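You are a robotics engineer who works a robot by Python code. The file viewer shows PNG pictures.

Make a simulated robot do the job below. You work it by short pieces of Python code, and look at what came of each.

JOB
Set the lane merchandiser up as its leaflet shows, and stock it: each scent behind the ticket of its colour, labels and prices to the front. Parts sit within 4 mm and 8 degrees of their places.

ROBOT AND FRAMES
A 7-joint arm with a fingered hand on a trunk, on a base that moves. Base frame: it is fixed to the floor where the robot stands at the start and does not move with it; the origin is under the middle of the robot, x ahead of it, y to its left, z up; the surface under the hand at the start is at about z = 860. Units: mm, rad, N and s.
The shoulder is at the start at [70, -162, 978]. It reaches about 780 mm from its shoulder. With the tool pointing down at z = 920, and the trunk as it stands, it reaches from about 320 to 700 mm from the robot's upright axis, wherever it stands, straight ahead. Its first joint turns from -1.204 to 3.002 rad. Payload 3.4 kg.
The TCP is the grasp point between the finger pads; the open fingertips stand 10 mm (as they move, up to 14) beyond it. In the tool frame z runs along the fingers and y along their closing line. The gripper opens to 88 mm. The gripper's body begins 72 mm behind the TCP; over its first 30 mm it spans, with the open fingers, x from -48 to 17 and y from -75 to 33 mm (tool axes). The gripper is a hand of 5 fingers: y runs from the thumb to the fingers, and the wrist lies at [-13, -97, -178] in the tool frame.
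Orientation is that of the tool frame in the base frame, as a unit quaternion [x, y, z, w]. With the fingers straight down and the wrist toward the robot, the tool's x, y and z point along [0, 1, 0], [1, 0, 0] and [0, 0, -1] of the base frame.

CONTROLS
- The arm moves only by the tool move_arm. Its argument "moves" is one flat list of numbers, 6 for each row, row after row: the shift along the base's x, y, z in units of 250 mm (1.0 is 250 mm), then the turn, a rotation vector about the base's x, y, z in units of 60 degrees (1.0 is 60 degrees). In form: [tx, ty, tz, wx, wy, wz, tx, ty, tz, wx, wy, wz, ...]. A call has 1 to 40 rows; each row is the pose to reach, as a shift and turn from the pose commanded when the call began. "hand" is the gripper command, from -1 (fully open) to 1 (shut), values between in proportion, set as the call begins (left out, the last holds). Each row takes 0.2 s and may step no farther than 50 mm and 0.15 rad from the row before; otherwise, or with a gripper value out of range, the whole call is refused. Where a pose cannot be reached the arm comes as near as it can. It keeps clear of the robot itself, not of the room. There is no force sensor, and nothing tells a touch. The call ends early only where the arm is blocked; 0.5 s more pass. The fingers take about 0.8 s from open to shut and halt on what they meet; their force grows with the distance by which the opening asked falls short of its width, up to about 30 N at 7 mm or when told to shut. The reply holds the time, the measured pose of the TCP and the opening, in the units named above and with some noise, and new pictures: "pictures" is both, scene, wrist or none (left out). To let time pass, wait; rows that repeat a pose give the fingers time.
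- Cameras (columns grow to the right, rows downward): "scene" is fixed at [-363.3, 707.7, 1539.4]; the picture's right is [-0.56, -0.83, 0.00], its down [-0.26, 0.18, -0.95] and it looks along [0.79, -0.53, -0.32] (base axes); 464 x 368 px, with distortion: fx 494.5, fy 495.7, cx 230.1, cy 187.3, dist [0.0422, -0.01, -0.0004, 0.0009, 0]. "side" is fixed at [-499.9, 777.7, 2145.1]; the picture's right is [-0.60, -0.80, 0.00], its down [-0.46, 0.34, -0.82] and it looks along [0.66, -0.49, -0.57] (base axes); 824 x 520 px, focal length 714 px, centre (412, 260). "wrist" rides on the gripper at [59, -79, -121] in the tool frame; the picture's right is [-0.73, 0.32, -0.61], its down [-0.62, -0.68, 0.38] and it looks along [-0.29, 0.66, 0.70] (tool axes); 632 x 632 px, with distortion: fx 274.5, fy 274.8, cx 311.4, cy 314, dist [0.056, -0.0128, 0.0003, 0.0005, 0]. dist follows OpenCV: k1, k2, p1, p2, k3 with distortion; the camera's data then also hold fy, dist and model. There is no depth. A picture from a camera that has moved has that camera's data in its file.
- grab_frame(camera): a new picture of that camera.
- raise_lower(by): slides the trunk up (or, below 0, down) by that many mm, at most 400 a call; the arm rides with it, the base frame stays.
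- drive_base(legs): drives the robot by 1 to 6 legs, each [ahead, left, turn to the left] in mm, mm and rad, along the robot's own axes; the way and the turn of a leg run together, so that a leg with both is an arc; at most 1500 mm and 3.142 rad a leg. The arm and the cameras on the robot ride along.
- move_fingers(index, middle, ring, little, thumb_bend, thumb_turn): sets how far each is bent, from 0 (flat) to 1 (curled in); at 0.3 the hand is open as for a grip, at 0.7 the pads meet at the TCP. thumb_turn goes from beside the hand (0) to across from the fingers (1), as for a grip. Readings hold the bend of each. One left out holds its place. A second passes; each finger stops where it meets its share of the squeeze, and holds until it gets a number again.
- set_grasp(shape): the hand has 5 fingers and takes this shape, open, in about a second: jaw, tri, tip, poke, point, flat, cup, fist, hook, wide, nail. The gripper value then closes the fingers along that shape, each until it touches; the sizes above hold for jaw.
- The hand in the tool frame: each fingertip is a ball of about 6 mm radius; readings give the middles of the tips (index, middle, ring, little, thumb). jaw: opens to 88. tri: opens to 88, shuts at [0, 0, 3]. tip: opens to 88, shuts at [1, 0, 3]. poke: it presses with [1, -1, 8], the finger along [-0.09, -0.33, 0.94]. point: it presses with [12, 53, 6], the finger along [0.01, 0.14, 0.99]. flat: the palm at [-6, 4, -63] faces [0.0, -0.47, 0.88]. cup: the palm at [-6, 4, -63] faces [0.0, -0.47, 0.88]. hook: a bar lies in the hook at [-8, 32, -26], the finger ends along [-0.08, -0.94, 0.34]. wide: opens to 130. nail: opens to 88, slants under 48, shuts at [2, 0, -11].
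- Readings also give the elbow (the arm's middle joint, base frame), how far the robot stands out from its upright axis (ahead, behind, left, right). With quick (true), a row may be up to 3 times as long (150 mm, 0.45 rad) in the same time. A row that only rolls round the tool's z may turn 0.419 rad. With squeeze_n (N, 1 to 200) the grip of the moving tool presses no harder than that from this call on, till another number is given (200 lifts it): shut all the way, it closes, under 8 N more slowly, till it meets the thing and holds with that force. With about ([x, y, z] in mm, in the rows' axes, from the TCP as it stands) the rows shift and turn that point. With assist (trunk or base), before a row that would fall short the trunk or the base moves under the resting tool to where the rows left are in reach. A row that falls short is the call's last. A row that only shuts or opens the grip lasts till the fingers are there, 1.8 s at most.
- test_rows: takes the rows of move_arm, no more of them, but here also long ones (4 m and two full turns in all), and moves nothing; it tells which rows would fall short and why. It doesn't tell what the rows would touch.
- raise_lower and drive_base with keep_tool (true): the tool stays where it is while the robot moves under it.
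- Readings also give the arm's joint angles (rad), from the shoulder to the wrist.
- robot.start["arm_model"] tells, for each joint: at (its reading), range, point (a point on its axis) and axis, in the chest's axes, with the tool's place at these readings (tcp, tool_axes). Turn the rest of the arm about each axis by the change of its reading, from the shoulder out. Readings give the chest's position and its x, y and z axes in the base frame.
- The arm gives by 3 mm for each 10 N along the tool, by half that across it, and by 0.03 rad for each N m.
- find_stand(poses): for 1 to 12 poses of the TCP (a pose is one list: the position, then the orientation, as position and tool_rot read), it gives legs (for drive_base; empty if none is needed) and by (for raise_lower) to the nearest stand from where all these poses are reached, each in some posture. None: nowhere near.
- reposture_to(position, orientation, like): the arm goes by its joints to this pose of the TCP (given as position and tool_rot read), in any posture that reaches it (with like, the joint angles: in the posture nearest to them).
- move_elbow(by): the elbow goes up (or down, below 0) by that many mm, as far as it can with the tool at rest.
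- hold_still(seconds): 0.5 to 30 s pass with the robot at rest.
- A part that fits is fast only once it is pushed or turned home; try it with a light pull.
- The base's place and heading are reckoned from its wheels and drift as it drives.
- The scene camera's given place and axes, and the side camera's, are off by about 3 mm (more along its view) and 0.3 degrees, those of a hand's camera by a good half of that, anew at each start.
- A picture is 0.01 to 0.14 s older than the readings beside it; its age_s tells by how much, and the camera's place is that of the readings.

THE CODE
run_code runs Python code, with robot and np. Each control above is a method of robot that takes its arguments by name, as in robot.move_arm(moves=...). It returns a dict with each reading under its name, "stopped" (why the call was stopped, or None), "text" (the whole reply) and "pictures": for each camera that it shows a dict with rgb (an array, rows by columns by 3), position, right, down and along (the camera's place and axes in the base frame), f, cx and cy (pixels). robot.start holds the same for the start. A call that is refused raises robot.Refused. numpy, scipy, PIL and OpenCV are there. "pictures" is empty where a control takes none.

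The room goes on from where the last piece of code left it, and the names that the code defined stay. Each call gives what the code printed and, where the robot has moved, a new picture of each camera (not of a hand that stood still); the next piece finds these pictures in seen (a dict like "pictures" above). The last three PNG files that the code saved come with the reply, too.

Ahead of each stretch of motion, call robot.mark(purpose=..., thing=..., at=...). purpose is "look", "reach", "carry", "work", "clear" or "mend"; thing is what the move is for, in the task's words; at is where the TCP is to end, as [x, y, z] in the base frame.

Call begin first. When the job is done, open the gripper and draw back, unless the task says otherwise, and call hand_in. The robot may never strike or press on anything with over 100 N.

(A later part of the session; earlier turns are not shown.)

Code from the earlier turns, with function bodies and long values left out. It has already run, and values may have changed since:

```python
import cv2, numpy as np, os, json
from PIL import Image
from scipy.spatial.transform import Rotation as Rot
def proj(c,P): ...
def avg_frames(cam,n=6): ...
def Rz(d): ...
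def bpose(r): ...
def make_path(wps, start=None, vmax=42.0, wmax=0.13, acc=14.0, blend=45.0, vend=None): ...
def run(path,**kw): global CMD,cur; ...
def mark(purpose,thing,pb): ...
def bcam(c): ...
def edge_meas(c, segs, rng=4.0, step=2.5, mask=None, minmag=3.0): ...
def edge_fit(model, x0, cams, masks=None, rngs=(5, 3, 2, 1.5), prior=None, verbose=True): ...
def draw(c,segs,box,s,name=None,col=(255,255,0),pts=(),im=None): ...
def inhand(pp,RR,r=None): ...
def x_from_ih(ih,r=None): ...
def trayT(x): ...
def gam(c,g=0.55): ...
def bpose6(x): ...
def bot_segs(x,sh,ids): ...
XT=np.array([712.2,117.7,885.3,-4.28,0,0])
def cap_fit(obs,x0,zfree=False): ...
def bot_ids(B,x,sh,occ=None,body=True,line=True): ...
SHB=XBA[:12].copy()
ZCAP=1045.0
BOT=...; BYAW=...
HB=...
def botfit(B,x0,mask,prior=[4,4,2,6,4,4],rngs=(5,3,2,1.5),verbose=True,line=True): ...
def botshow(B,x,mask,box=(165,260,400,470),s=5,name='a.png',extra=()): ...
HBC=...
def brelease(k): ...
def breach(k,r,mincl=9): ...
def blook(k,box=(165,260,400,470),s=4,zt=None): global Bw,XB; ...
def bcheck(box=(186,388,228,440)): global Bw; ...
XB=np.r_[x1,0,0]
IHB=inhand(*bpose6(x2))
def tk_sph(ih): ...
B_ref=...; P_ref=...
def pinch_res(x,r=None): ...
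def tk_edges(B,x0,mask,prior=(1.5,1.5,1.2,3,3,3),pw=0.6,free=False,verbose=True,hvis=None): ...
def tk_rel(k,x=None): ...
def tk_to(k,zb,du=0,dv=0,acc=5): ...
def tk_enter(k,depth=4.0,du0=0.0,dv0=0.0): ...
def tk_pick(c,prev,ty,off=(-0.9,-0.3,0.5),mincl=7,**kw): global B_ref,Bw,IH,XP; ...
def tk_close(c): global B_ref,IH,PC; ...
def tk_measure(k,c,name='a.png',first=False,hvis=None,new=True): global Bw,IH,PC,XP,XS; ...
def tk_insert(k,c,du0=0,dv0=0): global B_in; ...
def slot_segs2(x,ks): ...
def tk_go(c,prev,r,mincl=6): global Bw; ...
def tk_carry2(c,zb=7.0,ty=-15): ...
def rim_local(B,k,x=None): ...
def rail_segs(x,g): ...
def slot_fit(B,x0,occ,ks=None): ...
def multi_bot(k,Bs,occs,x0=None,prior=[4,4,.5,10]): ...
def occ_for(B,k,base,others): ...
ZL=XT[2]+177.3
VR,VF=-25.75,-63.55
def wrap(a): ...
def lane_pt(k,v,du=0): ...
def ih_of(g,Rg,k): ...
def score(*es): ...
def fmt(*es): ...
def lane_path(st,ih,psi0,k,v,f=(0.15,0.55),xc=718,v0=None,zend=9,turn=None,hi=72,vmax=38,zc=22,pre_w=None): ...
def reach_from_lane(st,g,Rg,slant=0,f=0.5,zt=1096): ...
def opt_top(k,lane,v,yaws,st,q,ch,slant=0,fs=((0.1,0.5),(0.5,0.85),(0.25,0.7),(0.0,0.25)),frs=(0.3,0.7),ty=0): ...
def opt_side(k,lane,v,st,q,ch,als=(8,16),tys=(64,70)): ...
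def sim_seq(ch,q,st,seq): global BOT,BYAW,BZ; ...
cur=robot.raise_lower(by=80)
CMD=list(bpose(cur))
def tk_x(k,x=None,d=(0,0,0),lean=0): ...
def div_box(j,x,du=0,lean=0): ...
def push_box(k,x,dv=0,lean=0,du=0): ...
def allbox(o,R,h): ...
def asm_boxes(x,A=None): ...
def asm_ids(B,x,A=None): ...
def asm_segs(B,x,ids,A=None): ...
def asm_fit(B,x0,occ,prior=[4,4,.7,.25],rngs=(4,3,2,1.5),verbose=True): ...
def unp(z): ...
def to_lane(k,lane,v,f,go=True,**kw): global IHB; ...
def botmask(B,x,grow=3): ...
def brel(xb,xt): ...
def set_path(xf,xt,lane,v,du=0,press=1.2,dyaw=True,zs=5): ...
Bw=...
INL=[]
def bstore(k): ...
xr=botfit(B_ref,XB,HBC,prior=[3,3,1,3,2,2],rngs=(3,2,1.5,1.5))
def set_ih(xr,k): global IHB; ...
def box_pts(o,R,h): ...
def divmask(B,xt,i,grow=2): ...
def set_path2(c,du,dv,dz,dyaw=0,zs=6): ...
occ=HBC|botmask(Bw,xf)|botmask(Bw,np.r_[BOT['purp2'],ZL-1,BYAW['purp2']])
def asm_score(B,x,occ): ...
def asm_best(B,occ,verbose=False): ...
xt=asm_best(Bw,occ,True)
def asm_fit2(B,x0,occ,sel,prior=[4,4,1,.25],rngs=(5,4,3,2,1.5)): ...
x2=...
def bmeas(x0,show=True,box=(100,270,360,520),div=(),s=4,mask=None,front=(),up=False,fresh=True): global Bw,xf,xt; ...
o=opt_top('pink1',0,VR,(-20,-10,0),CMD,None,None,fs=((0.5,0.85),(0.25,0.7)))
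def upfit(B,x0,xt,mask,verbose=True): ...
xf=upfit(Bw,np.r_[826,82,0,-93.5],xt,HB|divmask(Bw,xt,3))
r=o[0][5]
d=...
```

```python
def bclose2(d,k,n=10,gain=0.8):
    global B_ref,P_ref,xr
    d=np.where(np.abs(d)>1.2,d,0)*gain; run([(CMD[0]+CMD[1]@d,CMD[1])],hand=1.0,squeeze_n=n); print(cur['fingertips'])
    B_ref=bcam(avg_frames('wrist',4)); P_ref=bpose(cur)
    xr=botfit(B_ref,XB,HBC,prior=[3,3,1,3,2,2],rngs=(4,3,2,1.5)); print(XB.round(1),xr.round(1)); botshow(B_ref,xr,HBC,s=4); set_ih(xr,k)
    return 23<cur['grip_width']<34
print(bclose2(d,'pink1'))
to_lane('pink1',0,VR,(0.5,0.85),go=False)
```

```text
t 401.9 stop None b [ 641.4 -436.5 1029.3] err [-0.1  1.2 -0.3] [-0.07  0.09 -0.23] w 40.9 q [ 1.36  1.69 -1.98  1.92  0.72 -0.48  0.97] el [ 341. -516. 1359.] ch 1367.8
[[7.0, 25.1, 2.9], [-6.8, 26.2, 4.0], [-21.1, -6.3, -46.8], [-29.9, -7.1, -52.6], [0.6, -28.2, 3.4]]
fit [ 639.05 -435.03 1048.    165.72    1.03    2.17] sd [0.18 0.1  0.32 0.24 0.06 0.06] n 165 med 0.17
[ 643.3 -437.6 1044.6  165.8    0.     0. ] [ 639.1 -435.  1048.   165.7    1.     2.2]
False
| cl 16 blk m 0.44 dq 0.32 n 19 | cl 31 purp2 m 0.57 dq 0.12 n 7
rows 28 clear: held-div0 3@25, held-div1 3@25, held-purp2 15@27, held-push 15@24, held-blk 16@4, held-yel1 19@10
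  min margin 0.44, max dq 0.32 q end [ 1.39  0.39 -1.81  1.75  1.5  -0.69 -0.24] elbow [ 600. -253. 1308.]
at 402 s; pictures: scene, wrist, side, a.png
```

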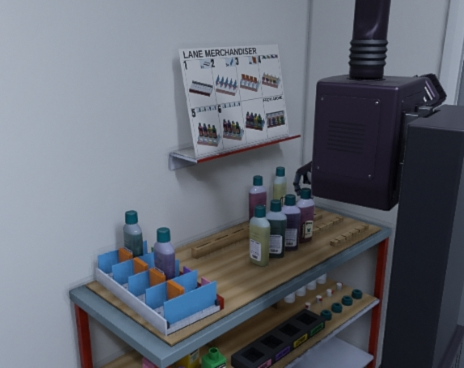

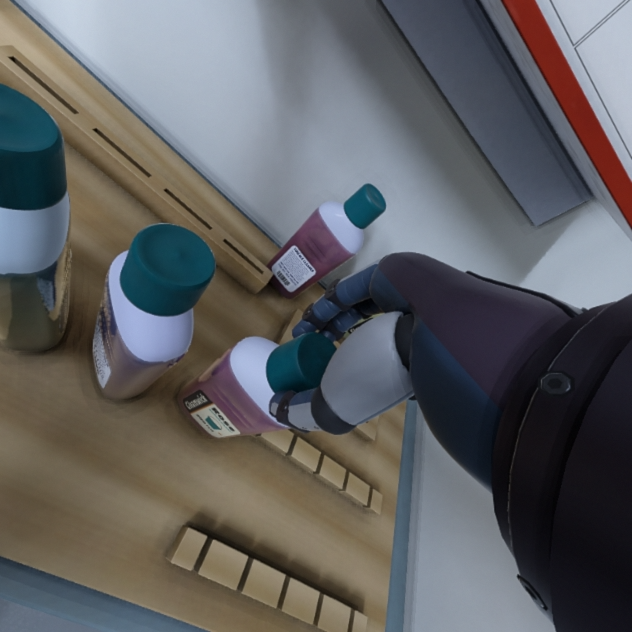

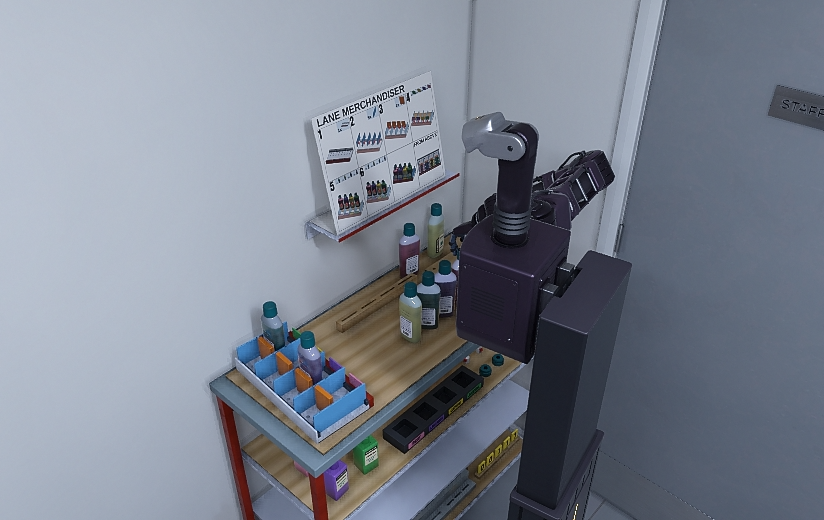

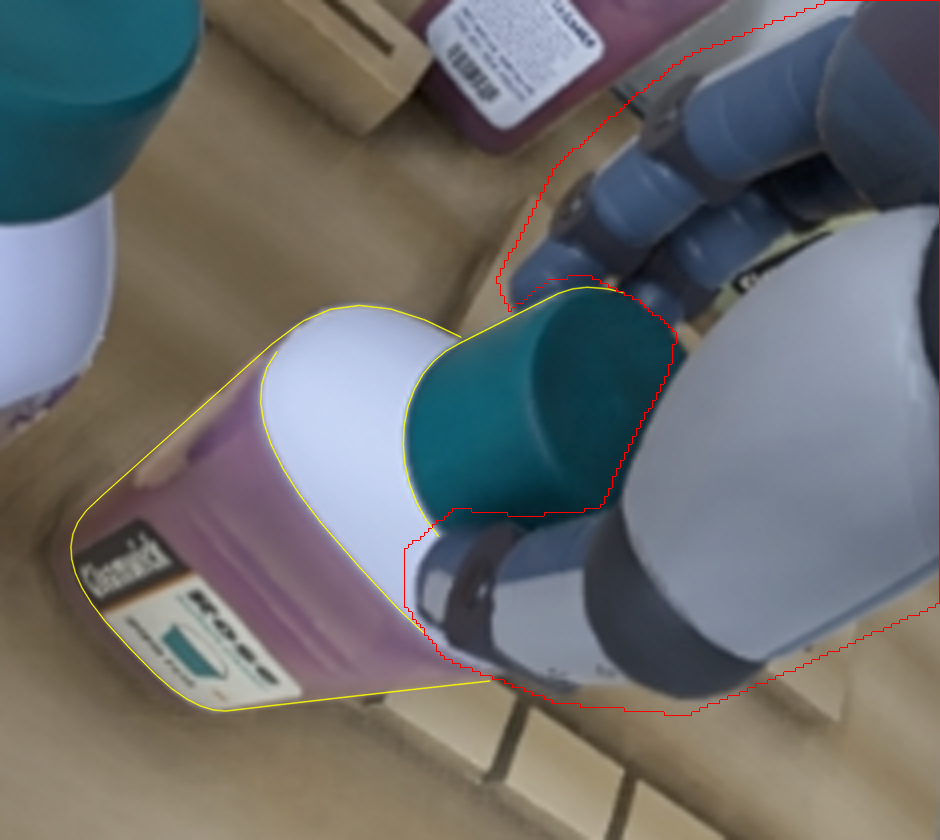

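```python
g_=robot.grab_frame(camera='wrist'); print({k:g_[k] for k in g_ if k in('grip_width','fingertips','time_s','position')})
B_ref=bcam(avg_frames('wrist',5))
xc,m_=cap_fit([(B_ref,HBC)],XB); print(xc.round(1),m_)
xr=upfit(B_ref,np.r_[xc[:2],0,XB[3]],np.r_[0,0,ZCAP-SHB[7],0,0,0],HBC,verbose=False); print(xr.round(1))
x2=botfit(B_ref,xr,HBC,prior=[3,3,.1,3,1,1],rngs=(2,1.5,1.5,1.2)); botshow(B_ref,x2,HBC,s=4);
```

```text
{}
[ 641.4 -437.2 1045. ] 0.2846811102522624
[ 641.6 -436.5 1045.   165.1    0.     0. ]
fit [ 641.4  -436.41 1045.04  165.12    0.13    0.29] sd [0.08 0.06 0.08 0.2  0.07 0.07] n 154 med 0.13
at 402 s; pictures: a.png
```

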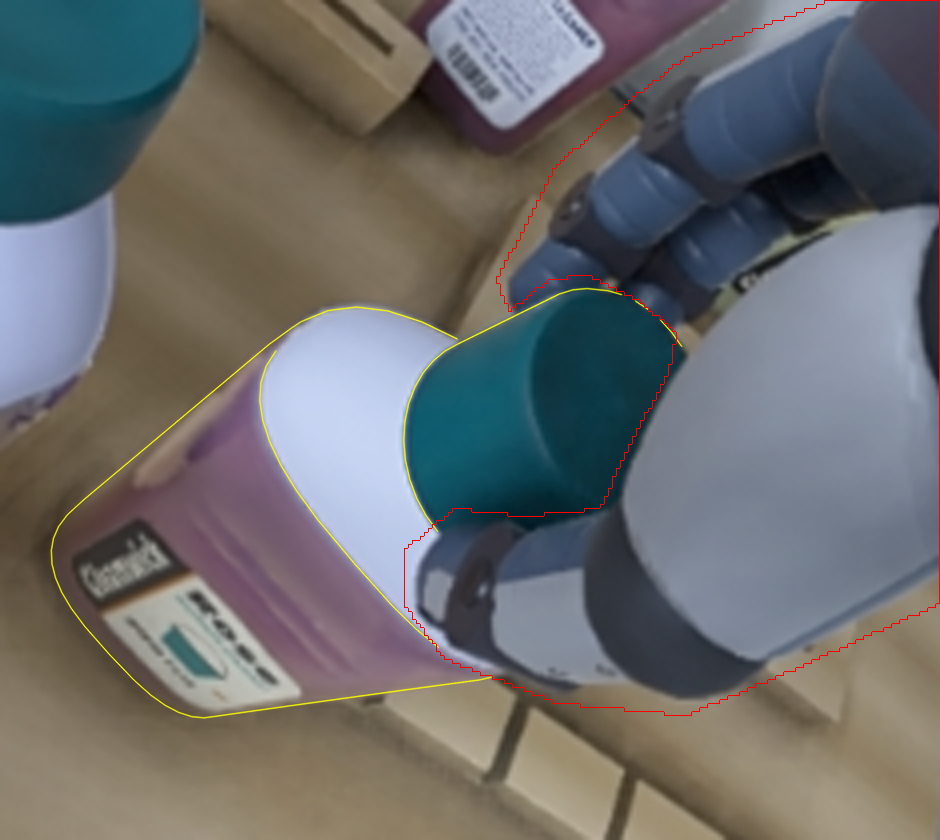

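```python
set_ih(x2,'pink1')
if to_lane('pink1',-0.018,VR,(0.5,0.85)):
    bcheck(); bmeas(x_from_ih(IHB)+[0,0,-1.5,0,0,0],div=(0,),front=(),box=(100,270,400,570))
```

```text
| cl 15 blk m 0.42 dq 0.32 n 19 | cl 34 purp2 m 0.55 dq 0.12 n 7
rows 28 clear: held-div0 2@25, held-div1 5@25, held-blk 15@5, held-push 15@24, held-purp2 16@27, held-yel1 19@10
  min margin 0.42, max dq 0.32 q end [ 1.39  0.4  -1.81  1.77  1.49 -0.68 -0.24] elbow [ 599. -257. 1308.]
  test: every row is in reach
t 409.1 stop None b [ 590.7   85.8 1057.2] err [-0.3 -0.8  0.4] [-0.16 -0.31 -0.16] w 24.1 q [ 1.43  0.41 -1.84  1.8   1.48 -0.65 -0.2 ] el [ 604. -256. 1319.] ch 1364.5
[[7.8, 16.8, 3.7], [-7.5, 19.1, 3.7], [-20.8, -3.6, -54.5], [-30.9, -3.7, -60.5], [0.0, -21.4, 2.9]]
shift label/cap [-6.   -0.5   0.63] [-2.33  0.67  0.94] z 1057.2 1029.3 [ 590.5   85.9 1072.9  -94.4    0.3   -0.1]
fit [712.28 118.04 883.51  -4.13] sd [0.04 0.04 0.08 0.02] n 349 med 0.23
fit [711.04 117.79 884.79  -4.24] sd [0.09 0.05 0.09 0.03] n 135 med 0.15
fit [ 590.1    83.33 1072.95  -93.3    -0.68    0.97] sd [0.06 0.18 0.27 0.21 0.06 0.07] n 153 med 0.2
all  cap [-119.4  -43.4  189.4] base [-121.5  -40.5   12.2] yaw 0.8
push cap [-118.1  -43.3  188.2] base [-120.2  -40.3   10.9] yaw 0.9
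at 409 s; pictures: scene, wrist, side, a.png
```

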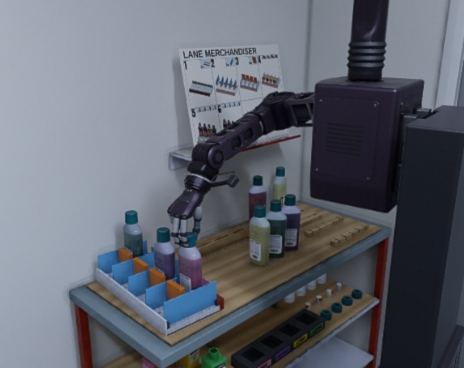

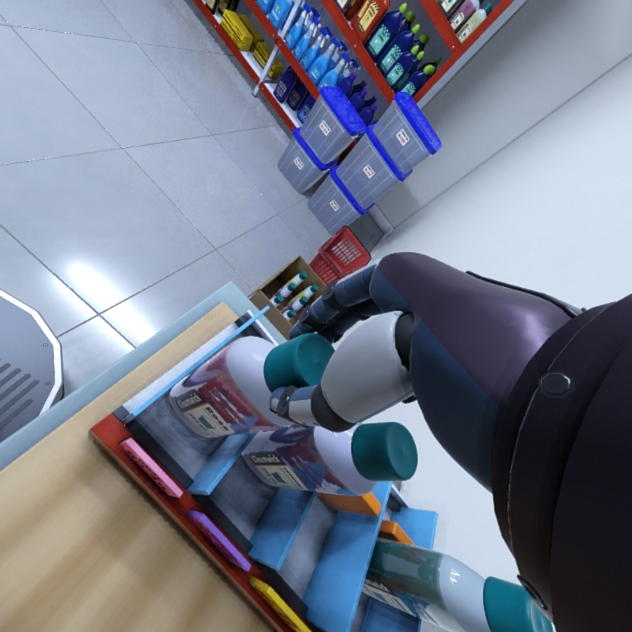

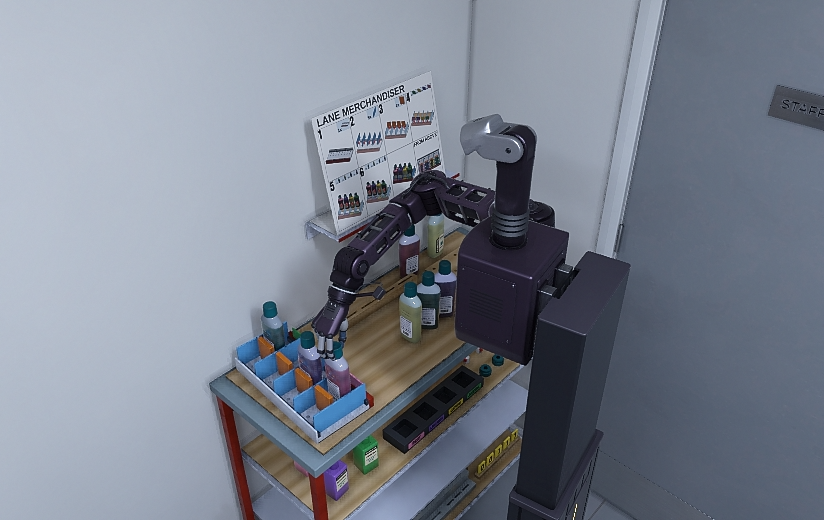

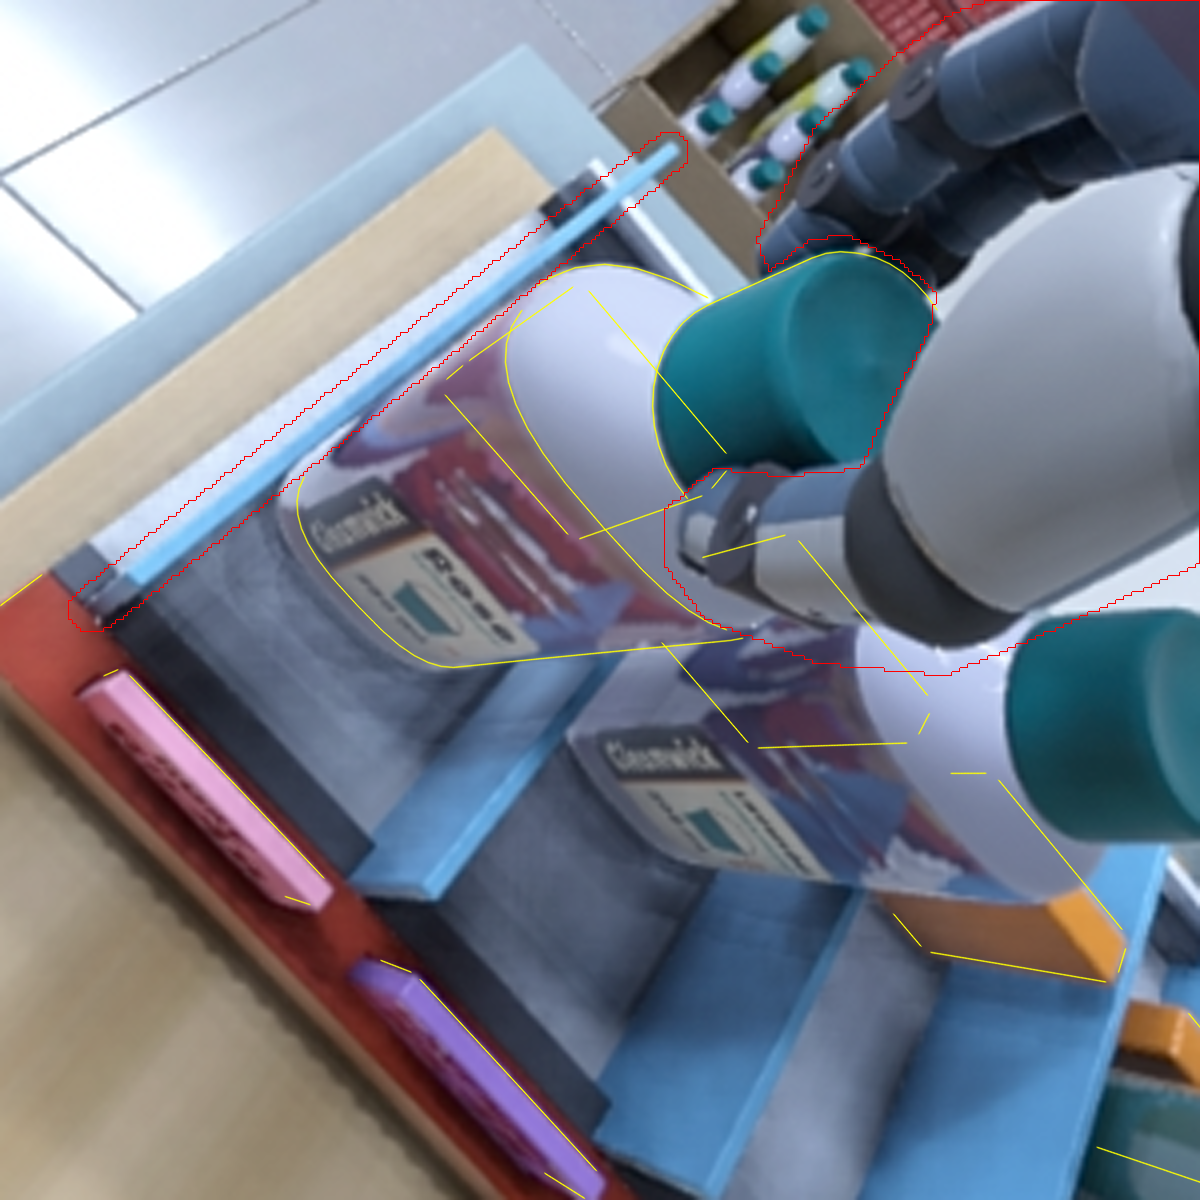

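```python
def bscore(B,x,mask):
    S=np.array(bot_segs(x,SHB,bot_ids(B,x,SHB,mask)),float); M=edge_meas(B,S,1.5,mask=mask)
    k=np.array([m[0] for m in M],int); f=np.array([m[1] for m in M]); u=np.array([m[2] for m in M]); n=np.array([m[3] for m in M]); w=np.array([m[4] for m in M])
    e=((proj(B,S[k,0]+(S[k,1]-S[k,0])*f[:,None])-u)*n).sum(1); return (np.sqrt(w)*np.exp(-e**2/0.3)).sum()
def multi6(B,x0,xt,mask,t=(-1.2,0,1.2),zp=0.5):
    L=[]
    for a in t:
        for b in t:
            x=botfit(B,np.r_[x0[:4],a,b],mask,prior=[3,3,zp,3,2,2],rngs=(2.5,2,1.5,1.2),verbose=False); s=bscore(B,x,mask)
            if not any(np.abs(x-y).max()<0.4 for _,y in L): L.append((s,x))
    L.sort(key=lambda a:-a[0])
    for s,x in L: r=brel(x,xt); print(round(s),x.round(1),'cap',r[0].round(1),'base',r[1].round(1),'yaw',round(r[2],1))
    return L
mk=HBC|divmask(Bw,xt,0,1); L=multi6(Bw,xf+[0,1,-1,0,0,0],xt,mk)
Image.fromarray(np.hstack([botshow(Bw,x,mk,box=(150,320,300,460),s=5,name=None) for s,x in L[:2]])).save('a.png')
```

```text
142 [ 590.9   85.3 1071.   -93.3   -1.7   -0.6] cap [-117.4  -41.3  186.2] base [-122.5  -43.4    9.1] yaw 0.9
115 [ 590.1   83.2 1073.1  -93.4   -0.8    1. ] cap [-118.   -43.5  188.3] base [-120.5  -40.3   11.1] yaw 0.9
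108 [ 590.6   84.9 1071.9  -96.7   -1.2   -1.6] cap [-117.7  -41.7  187.1] base [-121.7  -46.5   10. ] yaw -2.5
102 [ 589.8   82.9 1073.2  -93.4   -0.3    1.4] cap [-118.3  -43.8  188.4] base [-119.3  -39.5   11.2] yaw 0.8
86 [ 590.2   86.7 1069.8  -94.1    0.8   -1.9] cap [-118.2  -39.9  185. ] base [-115.6  -45.8    7.9] yaw 0.1
81 [ 589.8   84.2 1072.   -93.6    1.1    0.4] cap [-118.4  -42.5  187.2] base [-115.   -41.2   10. ] yaw 0.6
at 409 s; pictures: a.png
```

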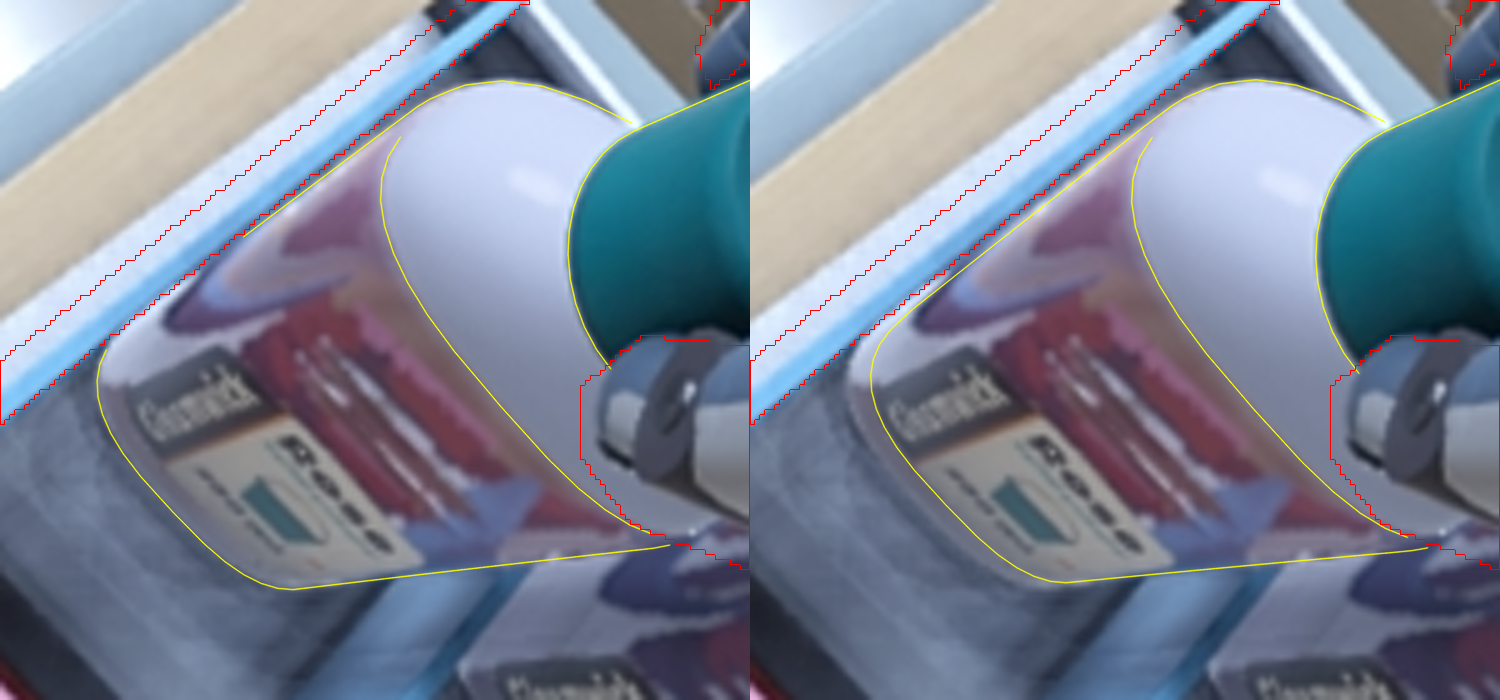

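```python
def set_path3(c,du,dv,dz,dyaw=0,ru=0,rv=0,zs=None,piv=17):
    # ru, rv: how far the base swings in u, v (mm) by tilting about the pinch
    R=trayT(XT)[2]; Rt=Rot.from_rotvec(R@np.array([rv,-ru,0])/(SHB[7]-piv)).as_matrix(); Rn=Rt@Rz(dyaw)@CMD[1]; c=np.array(c[:3])-[0,0,piv]; off=(Rn@CMD[1].T)@(CMD[0]-c)-(CMD[0]-c)
    w=[(CMD[0]+off+R@np.r_[du,dv,dz],Rn)]
    if zs: w=[(CMD[0]+off+R@np.r_[du,dv,min(0,dz+zs)],Rn,3)]+w
    return make_path(w,acc=5,vmax=10,vend=(6,4))
xf=L[0][1]; pth=set_path3(xf,3.6,15.6,-5,-0.6,ru=2.8,rv=1.2)
ih=inhand(*bpose6(xf)); Rt_=pth[-1][1]@ih[1]; xe=np.r_[pth[-1][0]+pth[-1][1]@ih[0],Rot.from_matrix(Rt_).as_euler('ZXY',degrees=True)]; print([np.round(a,1) for a in brel(xe,xt)])
mark('carry','Rose bottle',pth[-1][0]-[0,0,5]); run(pth)
bmeas(x_from_ih(ih),div=(0,),box=(100,270,400,570)); mk=HBC|divmask(Bw,xt,0,1); L=multi6(Bw,x_from_ih(ih),xt,mk)
```

```text
[array([-113.8,  -25. ,  180.8]), array([-116.8,  -25.3,    3.6]), np.float64(0.5)]
t 410.5 stop None b [ 594.6  101.1 1052.9] err [-1.1 -0.7  1.1] [-0.18  0.02  0.1 ] w 24.9 q [ 1.42  0.36 -1.84  1.74  1.47 -0.65 -0.2 ] el [ 602. -241. 1310.] ch 1364.5
fit [711.52 117.66 885.29  -4.18] sd [0.05 0.04 0.09 0.02] n 383 med 0.34
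fit [710.51 117.57 886.14  -4.24] sd [0.08 0.05 0.21 0.02] n 127 med 0.1
fit [ 594.94  101.14 1067.68  -94.66   -0.78   -0.2 ] sd [0.06 0.15 0.21 0.18 0.04 0.05] n 188 med 0.15
all  cap [-115.1  -25.   182.4] base [-117.5  -25.6    5.2] yaw -0.5
push cap [-114.   -24.9  181.5] base [-116.5  -25.5    4.3] yaw -0.4
147 [ 595.   101.1 1067.7  -94.7   -0.8   -0.2] cap [-114.   -24.9  181.5] base [-116.5  -25.5    4.3] yaw -0.4
116 [ 594.9  101.1 1068.2  -97.3   -0.7   -1.4] cap [-114.1  -25.   182.1] base [-116.5  -29.1    4.9] yaw -3.0
114 [ 594.6   99.2 1069.4  -94.3   -0.6    1.5] cap [-114.3  -26.9  183.3] base [-116.2  -22.2    6.1] yaw -0.1
110 [ 595.   101.9 1067.3  -92.8   -0.9   -1.5] cap [-114.   -24.2  181.2] base [-116.7  -29.     4. ] yaw 1.5
107 [ 594.    98.9 1069.9  -94.4    0.5    1.6] cap [-114.8  -27.3  183.8] base [-113.3  -22.4    6.6] yaw -0.2
93 [ 594.2  101.3 1067.5  -94.7    1.6   -0.3] cap [-114.8  -24.8  181.3] base [-109.8  -25.6    4.1] yaw -0.5
85 [ 594.3  101.2 1067.8  -91.1    1.5   -1.3] cap [-114.7  -24.9  181.7] base [-109.8  -28.7    4.6] yaw 3.2
at 410 s; pictures: scene, wrist, side, a.png
```

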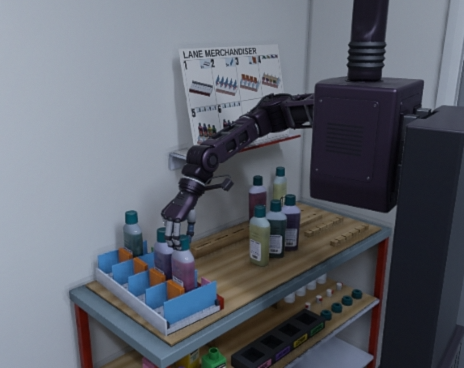

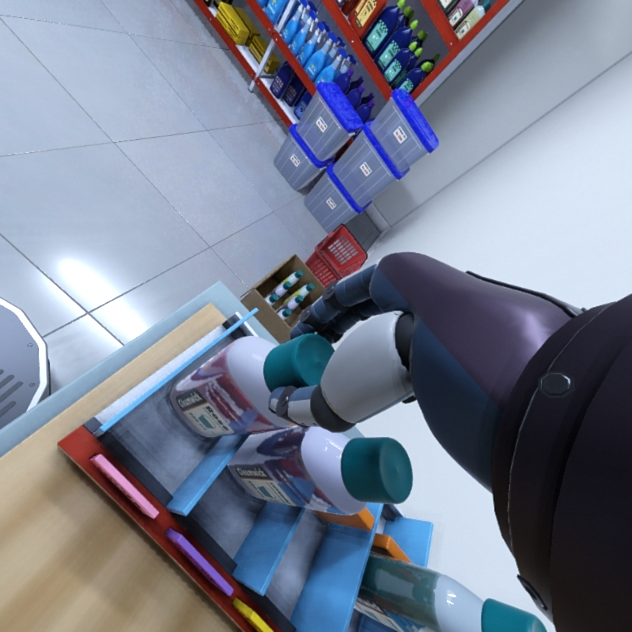

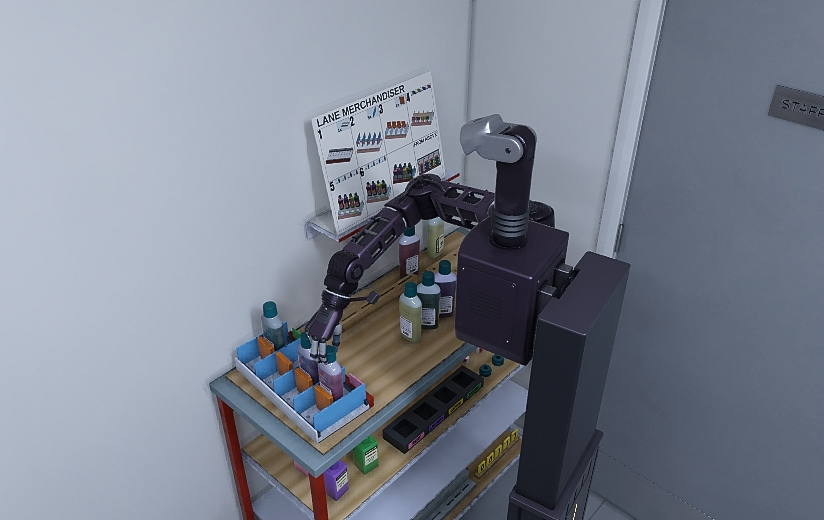

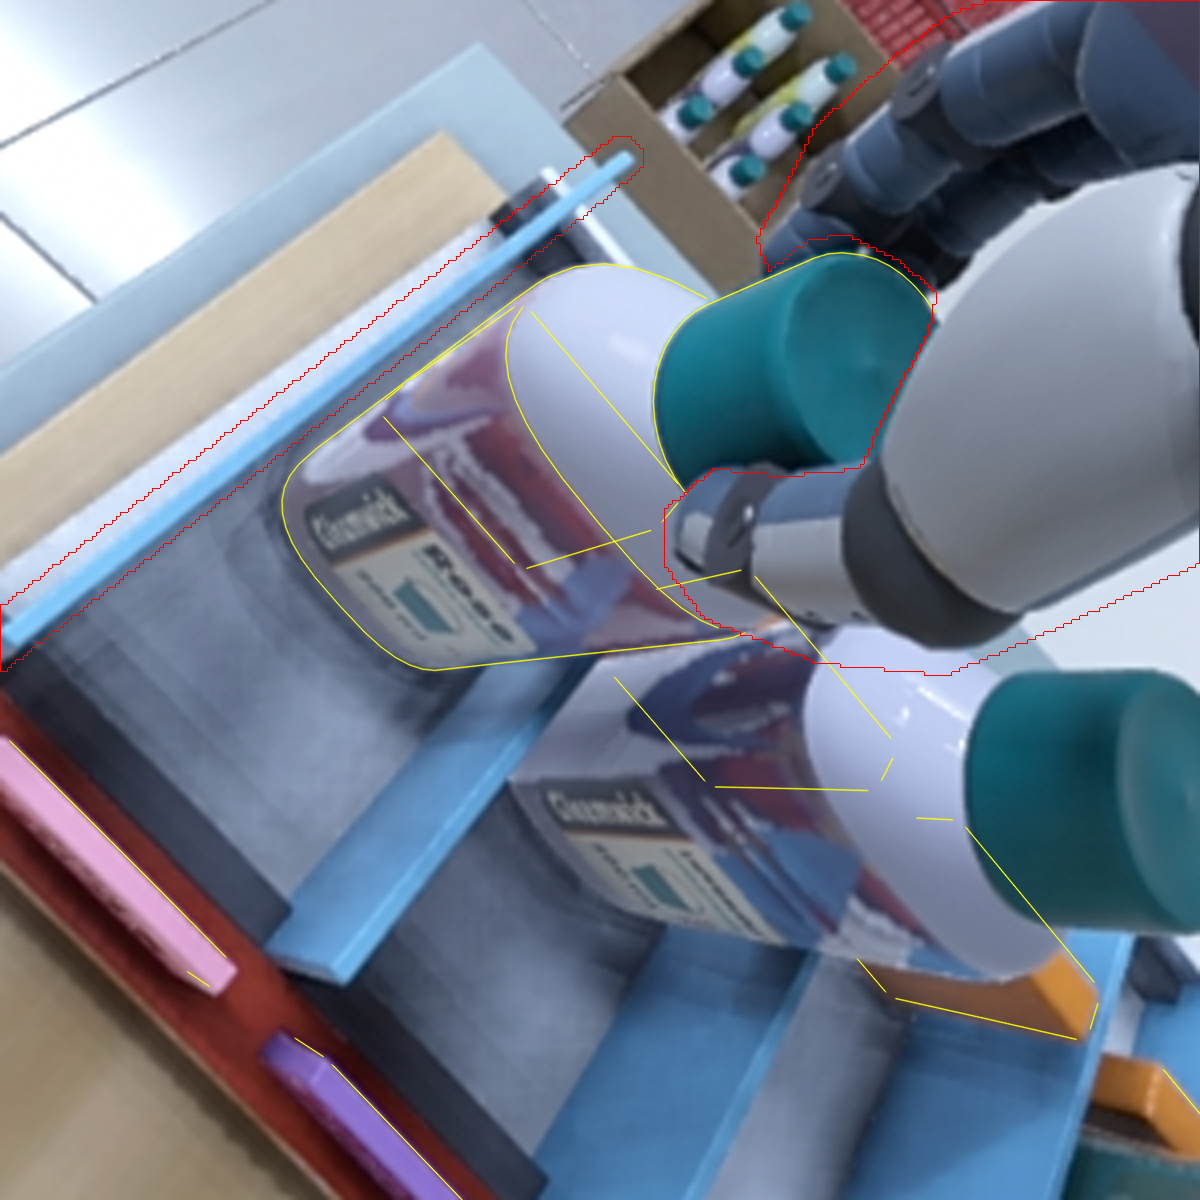

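```python
ih=inhand(*bpose6(xf)); pth=set_path3(xf,0,-0.2,-6.2); run(pth)
bmeas(x_from_ih(ih),div=(0,),box=(100,270,400,570))
```

```text
t 411.5 stop None b [ 594.4  100.  1046.6] err [-1.3 -1.6  1. ] [-0.18  0.02  0.1 ] w 25.3 q [ 1.4   0.35 -1.84  1.74  1.46 -0.64 -0.2 ] el [ 603. -239. 1308.] ch 1364.5
fit [711.72 118.34 884.82  -4.2 ] sd [0.05 0.03 0.09 0.02] n 378 med 0.32
fit [710.67 118.25 885.55  -4.27] sd [0.08 0.05 0.18 0.02] n 126 med 0.12
fit [ 594.13  101.26 1061.62  -94.63   -0.35    0.04] sd [0.06 0.15 0.22 0.18 0.04 0.05] n 188 med 0.17
all  cap [-116.   -25.6  176.8] base [-117.1  -25.5   -0.4] yaw -0.4
push cap [-114.9  -25.6  176.1] base [-116.   -25.5   -1.2] yaw -0.4
at 411 s; pictures: scene, wrist, side, a.png
```

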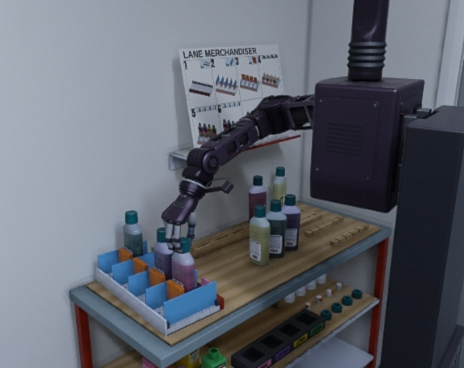

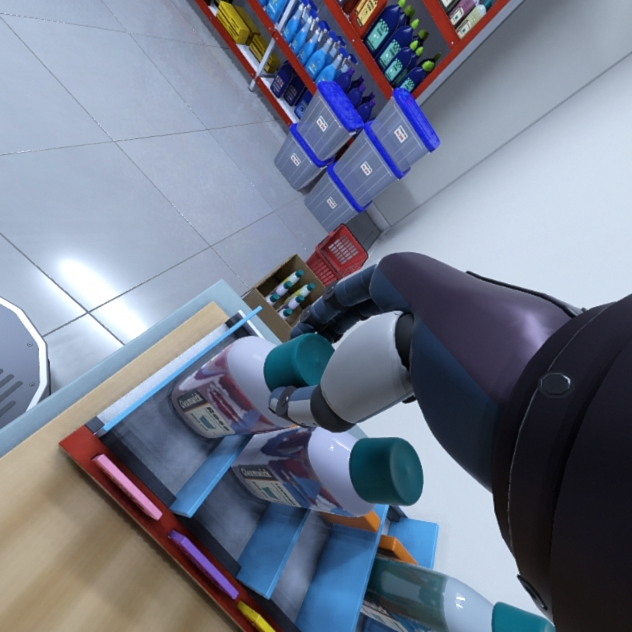

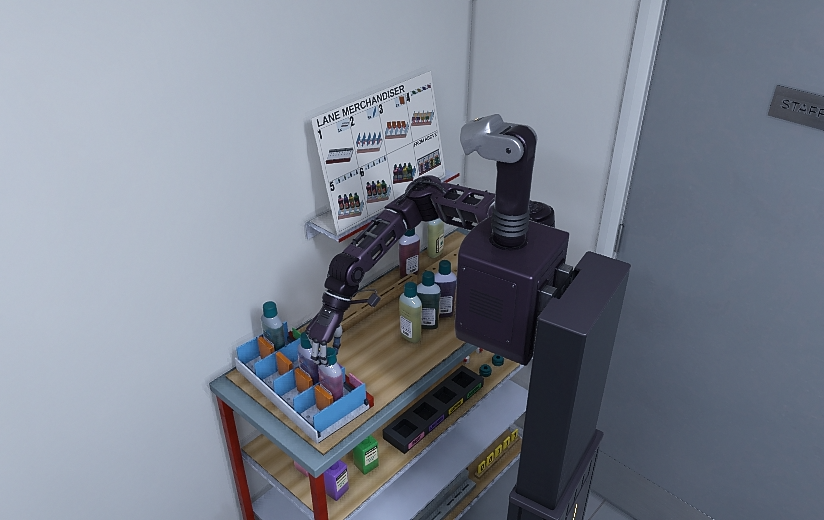

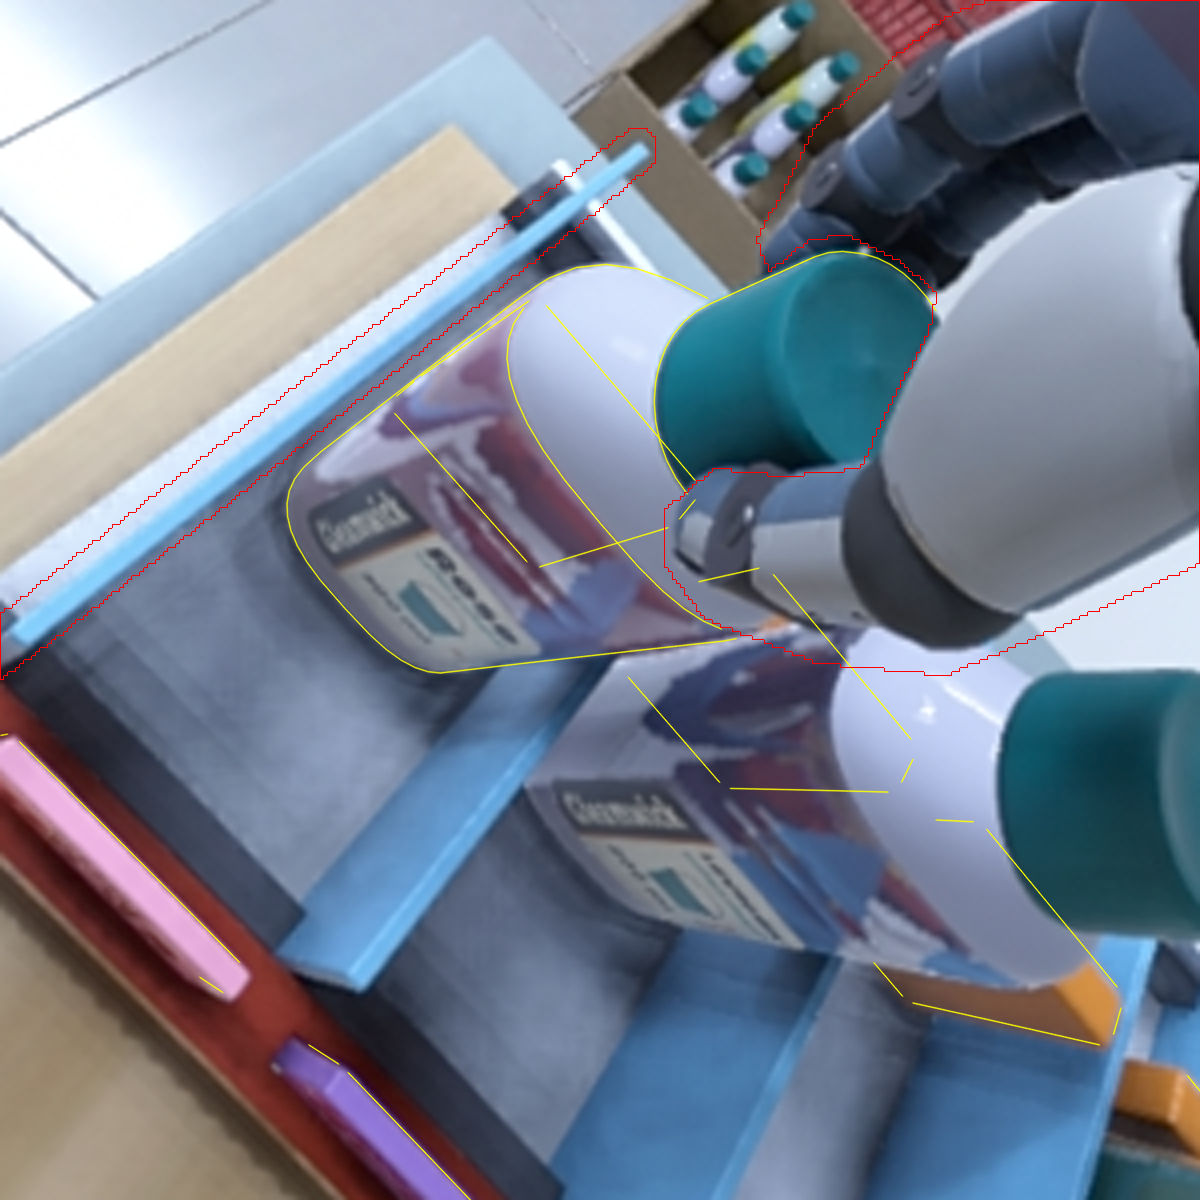

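```python
brelease('pink1'); bmeas(xf,mask=HB,div=(0,),box=(100,270,430,570),show=False)
xf=upfit(Bw,xf,xt,HB|divmask(Bw,xt,0,1)); bstore('pink1')
xp=upfit(Bw,np.r_[BOT['purp2'],0,BYAW['purp2']],xt,HB|divmask(Bw,xt,1,1)|botmask(Bw,xf))
print(BOT,BYAW)
```

```text
t 413.0 stop None b [ 594.9  101.6 1046.4] err [-0.8 -0.1  0.8] [-0.18  0.02  0.1 ] w 56.5 q [ 1.4   0.35 -1.84  1.74  1.46 -0.64 -0.2 ] el [ 603. -239. 1308.] ch 1364.5
  tips [[7.9, 33.8, 2.3], [-6.7, 34.7, 3.5], [-20.8, -6.2, -48.0], [-29.8, -8.0, -53.1], [0.3, -35.1, 2.8]] [0.44, 0.44, 0.96, 0.97, 0.44, 0.99]
fit [710.96 118.24 885.15  -4.24] sd [0.05 0.04 0.1  0.02] n 380 med 0.31
fit [710.   118.11 885.91  -4.33] sd [0.09 0.07 0.29 0.03] n 124 med 0.11
fit [ 591.98  101.75 1061.38  -94.34    0.1    -0.17] sd [0.08 0.14 0.25 0.2  0.04 0.04] n 184 med 0.15
all  cap [-117.4  -25.2  176.2] base [-117.1  -25.8   -1. ] yaw -0.1
push cap [-116.5  -25.2  175.5] base [-116.1  -25.8   -1.8] yaw -0.0
[(118, [-116.5, -26.2], 0.3), (118, [-116.5, -26.2], 0.3), (118, [-116.5, -26.2], 0.3), (118, [-116.5, -26.2], 0.3), (76, [-116.4, -24.8], 5.7), (59, [-116.1, -24.1], -6.0)]
pink1 [593.4 100.1] -93.9
[(139, [-36.5, -24.9], -1.6), (139, [-36.6, -25.0], -1.6), (139, [-36.6, -25.0], -1.6), (138, [-36.7, -25.0], -1.6), (102, [-38.0, -25.7], -1.7), (27, [-34.1, -26.7], -1.5)]
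{'pink1': [np.float64(593.3526496027164), np.float64(100.07232038547943)], 'yel1': [np.float64(640.2827581063085), np.float64(-220.72053963309722)], 'green1': [638.6, -289], 'purp1': [638.5, -356.8], 'purp2': [np.float64(672.8897604202311), np.float64(95.42222837007218)], 'pink2': [836, -431], 'green2': [np.float64(824.8128242660752), np.float64(83.14413869883225)], 'yel2': [851.5, -570.5]} {'pink1': np.float64(-93.9268334166821), 'yel1': np.float64(-91.96775496770377), 'green1': -52, 'purp1': -42, 'purp2': np.float64(-94.79610794956376), 'pink2': -10, 'green2': np.float64(-92.7659909588303), 'yel2': 189}
at 413 s; pictures: scene, wrist, side
```

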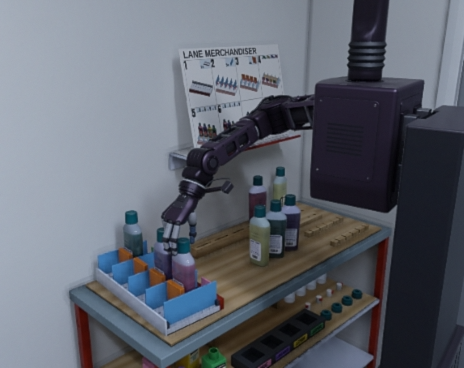

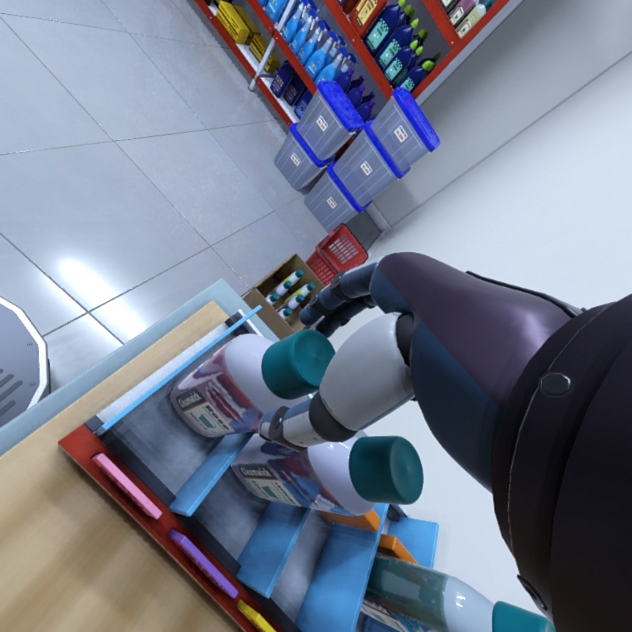

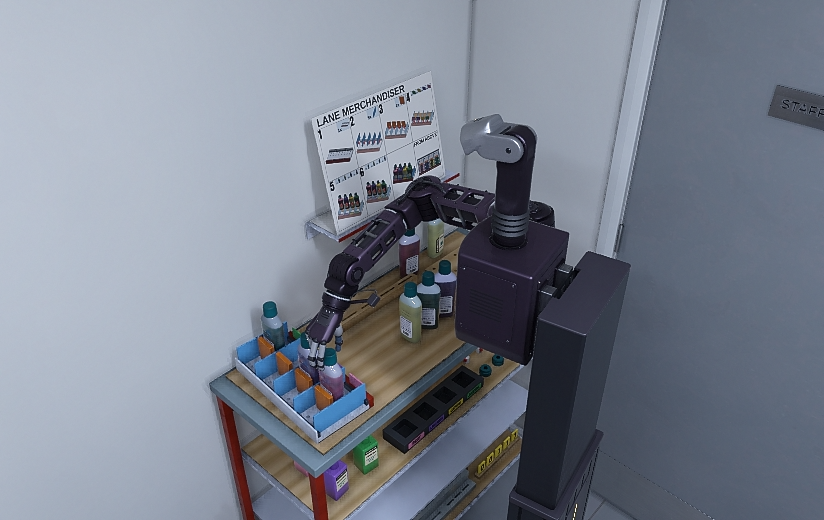

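```python
o=opt_side('yel2',2,VR,CMD,None,None,als=(8,12,16,22),tys=(58,64,70))
for s_,tag,e1,e2,e3,r,fin in o[:12]: print(round(s_,2),tag,fmt(e1,e2,e3))
```

```text
no reach 8 58
      no reach 8 64
      no reach 8 70
      no reach 12 58
      no reach 12 64
      no reach 12 70
      no reach 16 58
      no reach 16 64
      no carry 16 70 (0.1, 0.5) {'cl': 24, 'k': 'pink1', 'm': np.float64(0.46), 'dq': np.float64(0.17), 'q2': np.float64(1.65), 'n': 30, 'qe': array([ 1.01,  1.03, -2.06,  0.7 ,  2.28,  0.54,  1.34])}
      no carry 22 58 (0.1, 0.5) {'cl': 18, 'k': 'ledge', 'm': np.float64(0.46), 'dq': np.float64(0.14), 'q2': np.float64(1.64), 'n': 29, 'qe': array([ 1.05,  1.1 , -1.94,  0.72,  2.06,  0.27,  1.26])}
      no reach 22 64
      no reach 22 70
0.8 (16, 70, (20, 10), (0.5, 0.85)) | cl 24 pink1 m 0.46 dq 0.17 n 30 | cl 10 blk m 0.43 dq 0.36 n 19 | cl 16 green2 m 0.45 dq 0.11 n 8
0.8 (16, 70, (20, 10), (0.8, 0.95)) | cl 24 pink1 m 0.46 dq 0.17 n 30 | cl 10 blk m 0.47 dq 0.35 n 18 | cl 16 green2 m 0.47 dq 0.11 n 8
0.8 (22, 58, (20, 10), (0.8, 0.95)) | cl 18 ledge m 0.46 dq 0.14 n 29 | cl 10 blk m 0.33 dq 0.41 n 18 | cl 13 green2 m 0.31 dq 0.12 n 8
0.35 (22, 58, (20, 10), (0.5, 0.85)) | cl 18 ledge m 0.46 dq 0.14 n 29 | cl 10 blk m 0.15 dq 0.42 n 19 | cl 13 green2 m 0.12 dq 0.12 n 8
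at 413 s; pictures: none, as the robot has not moved
```

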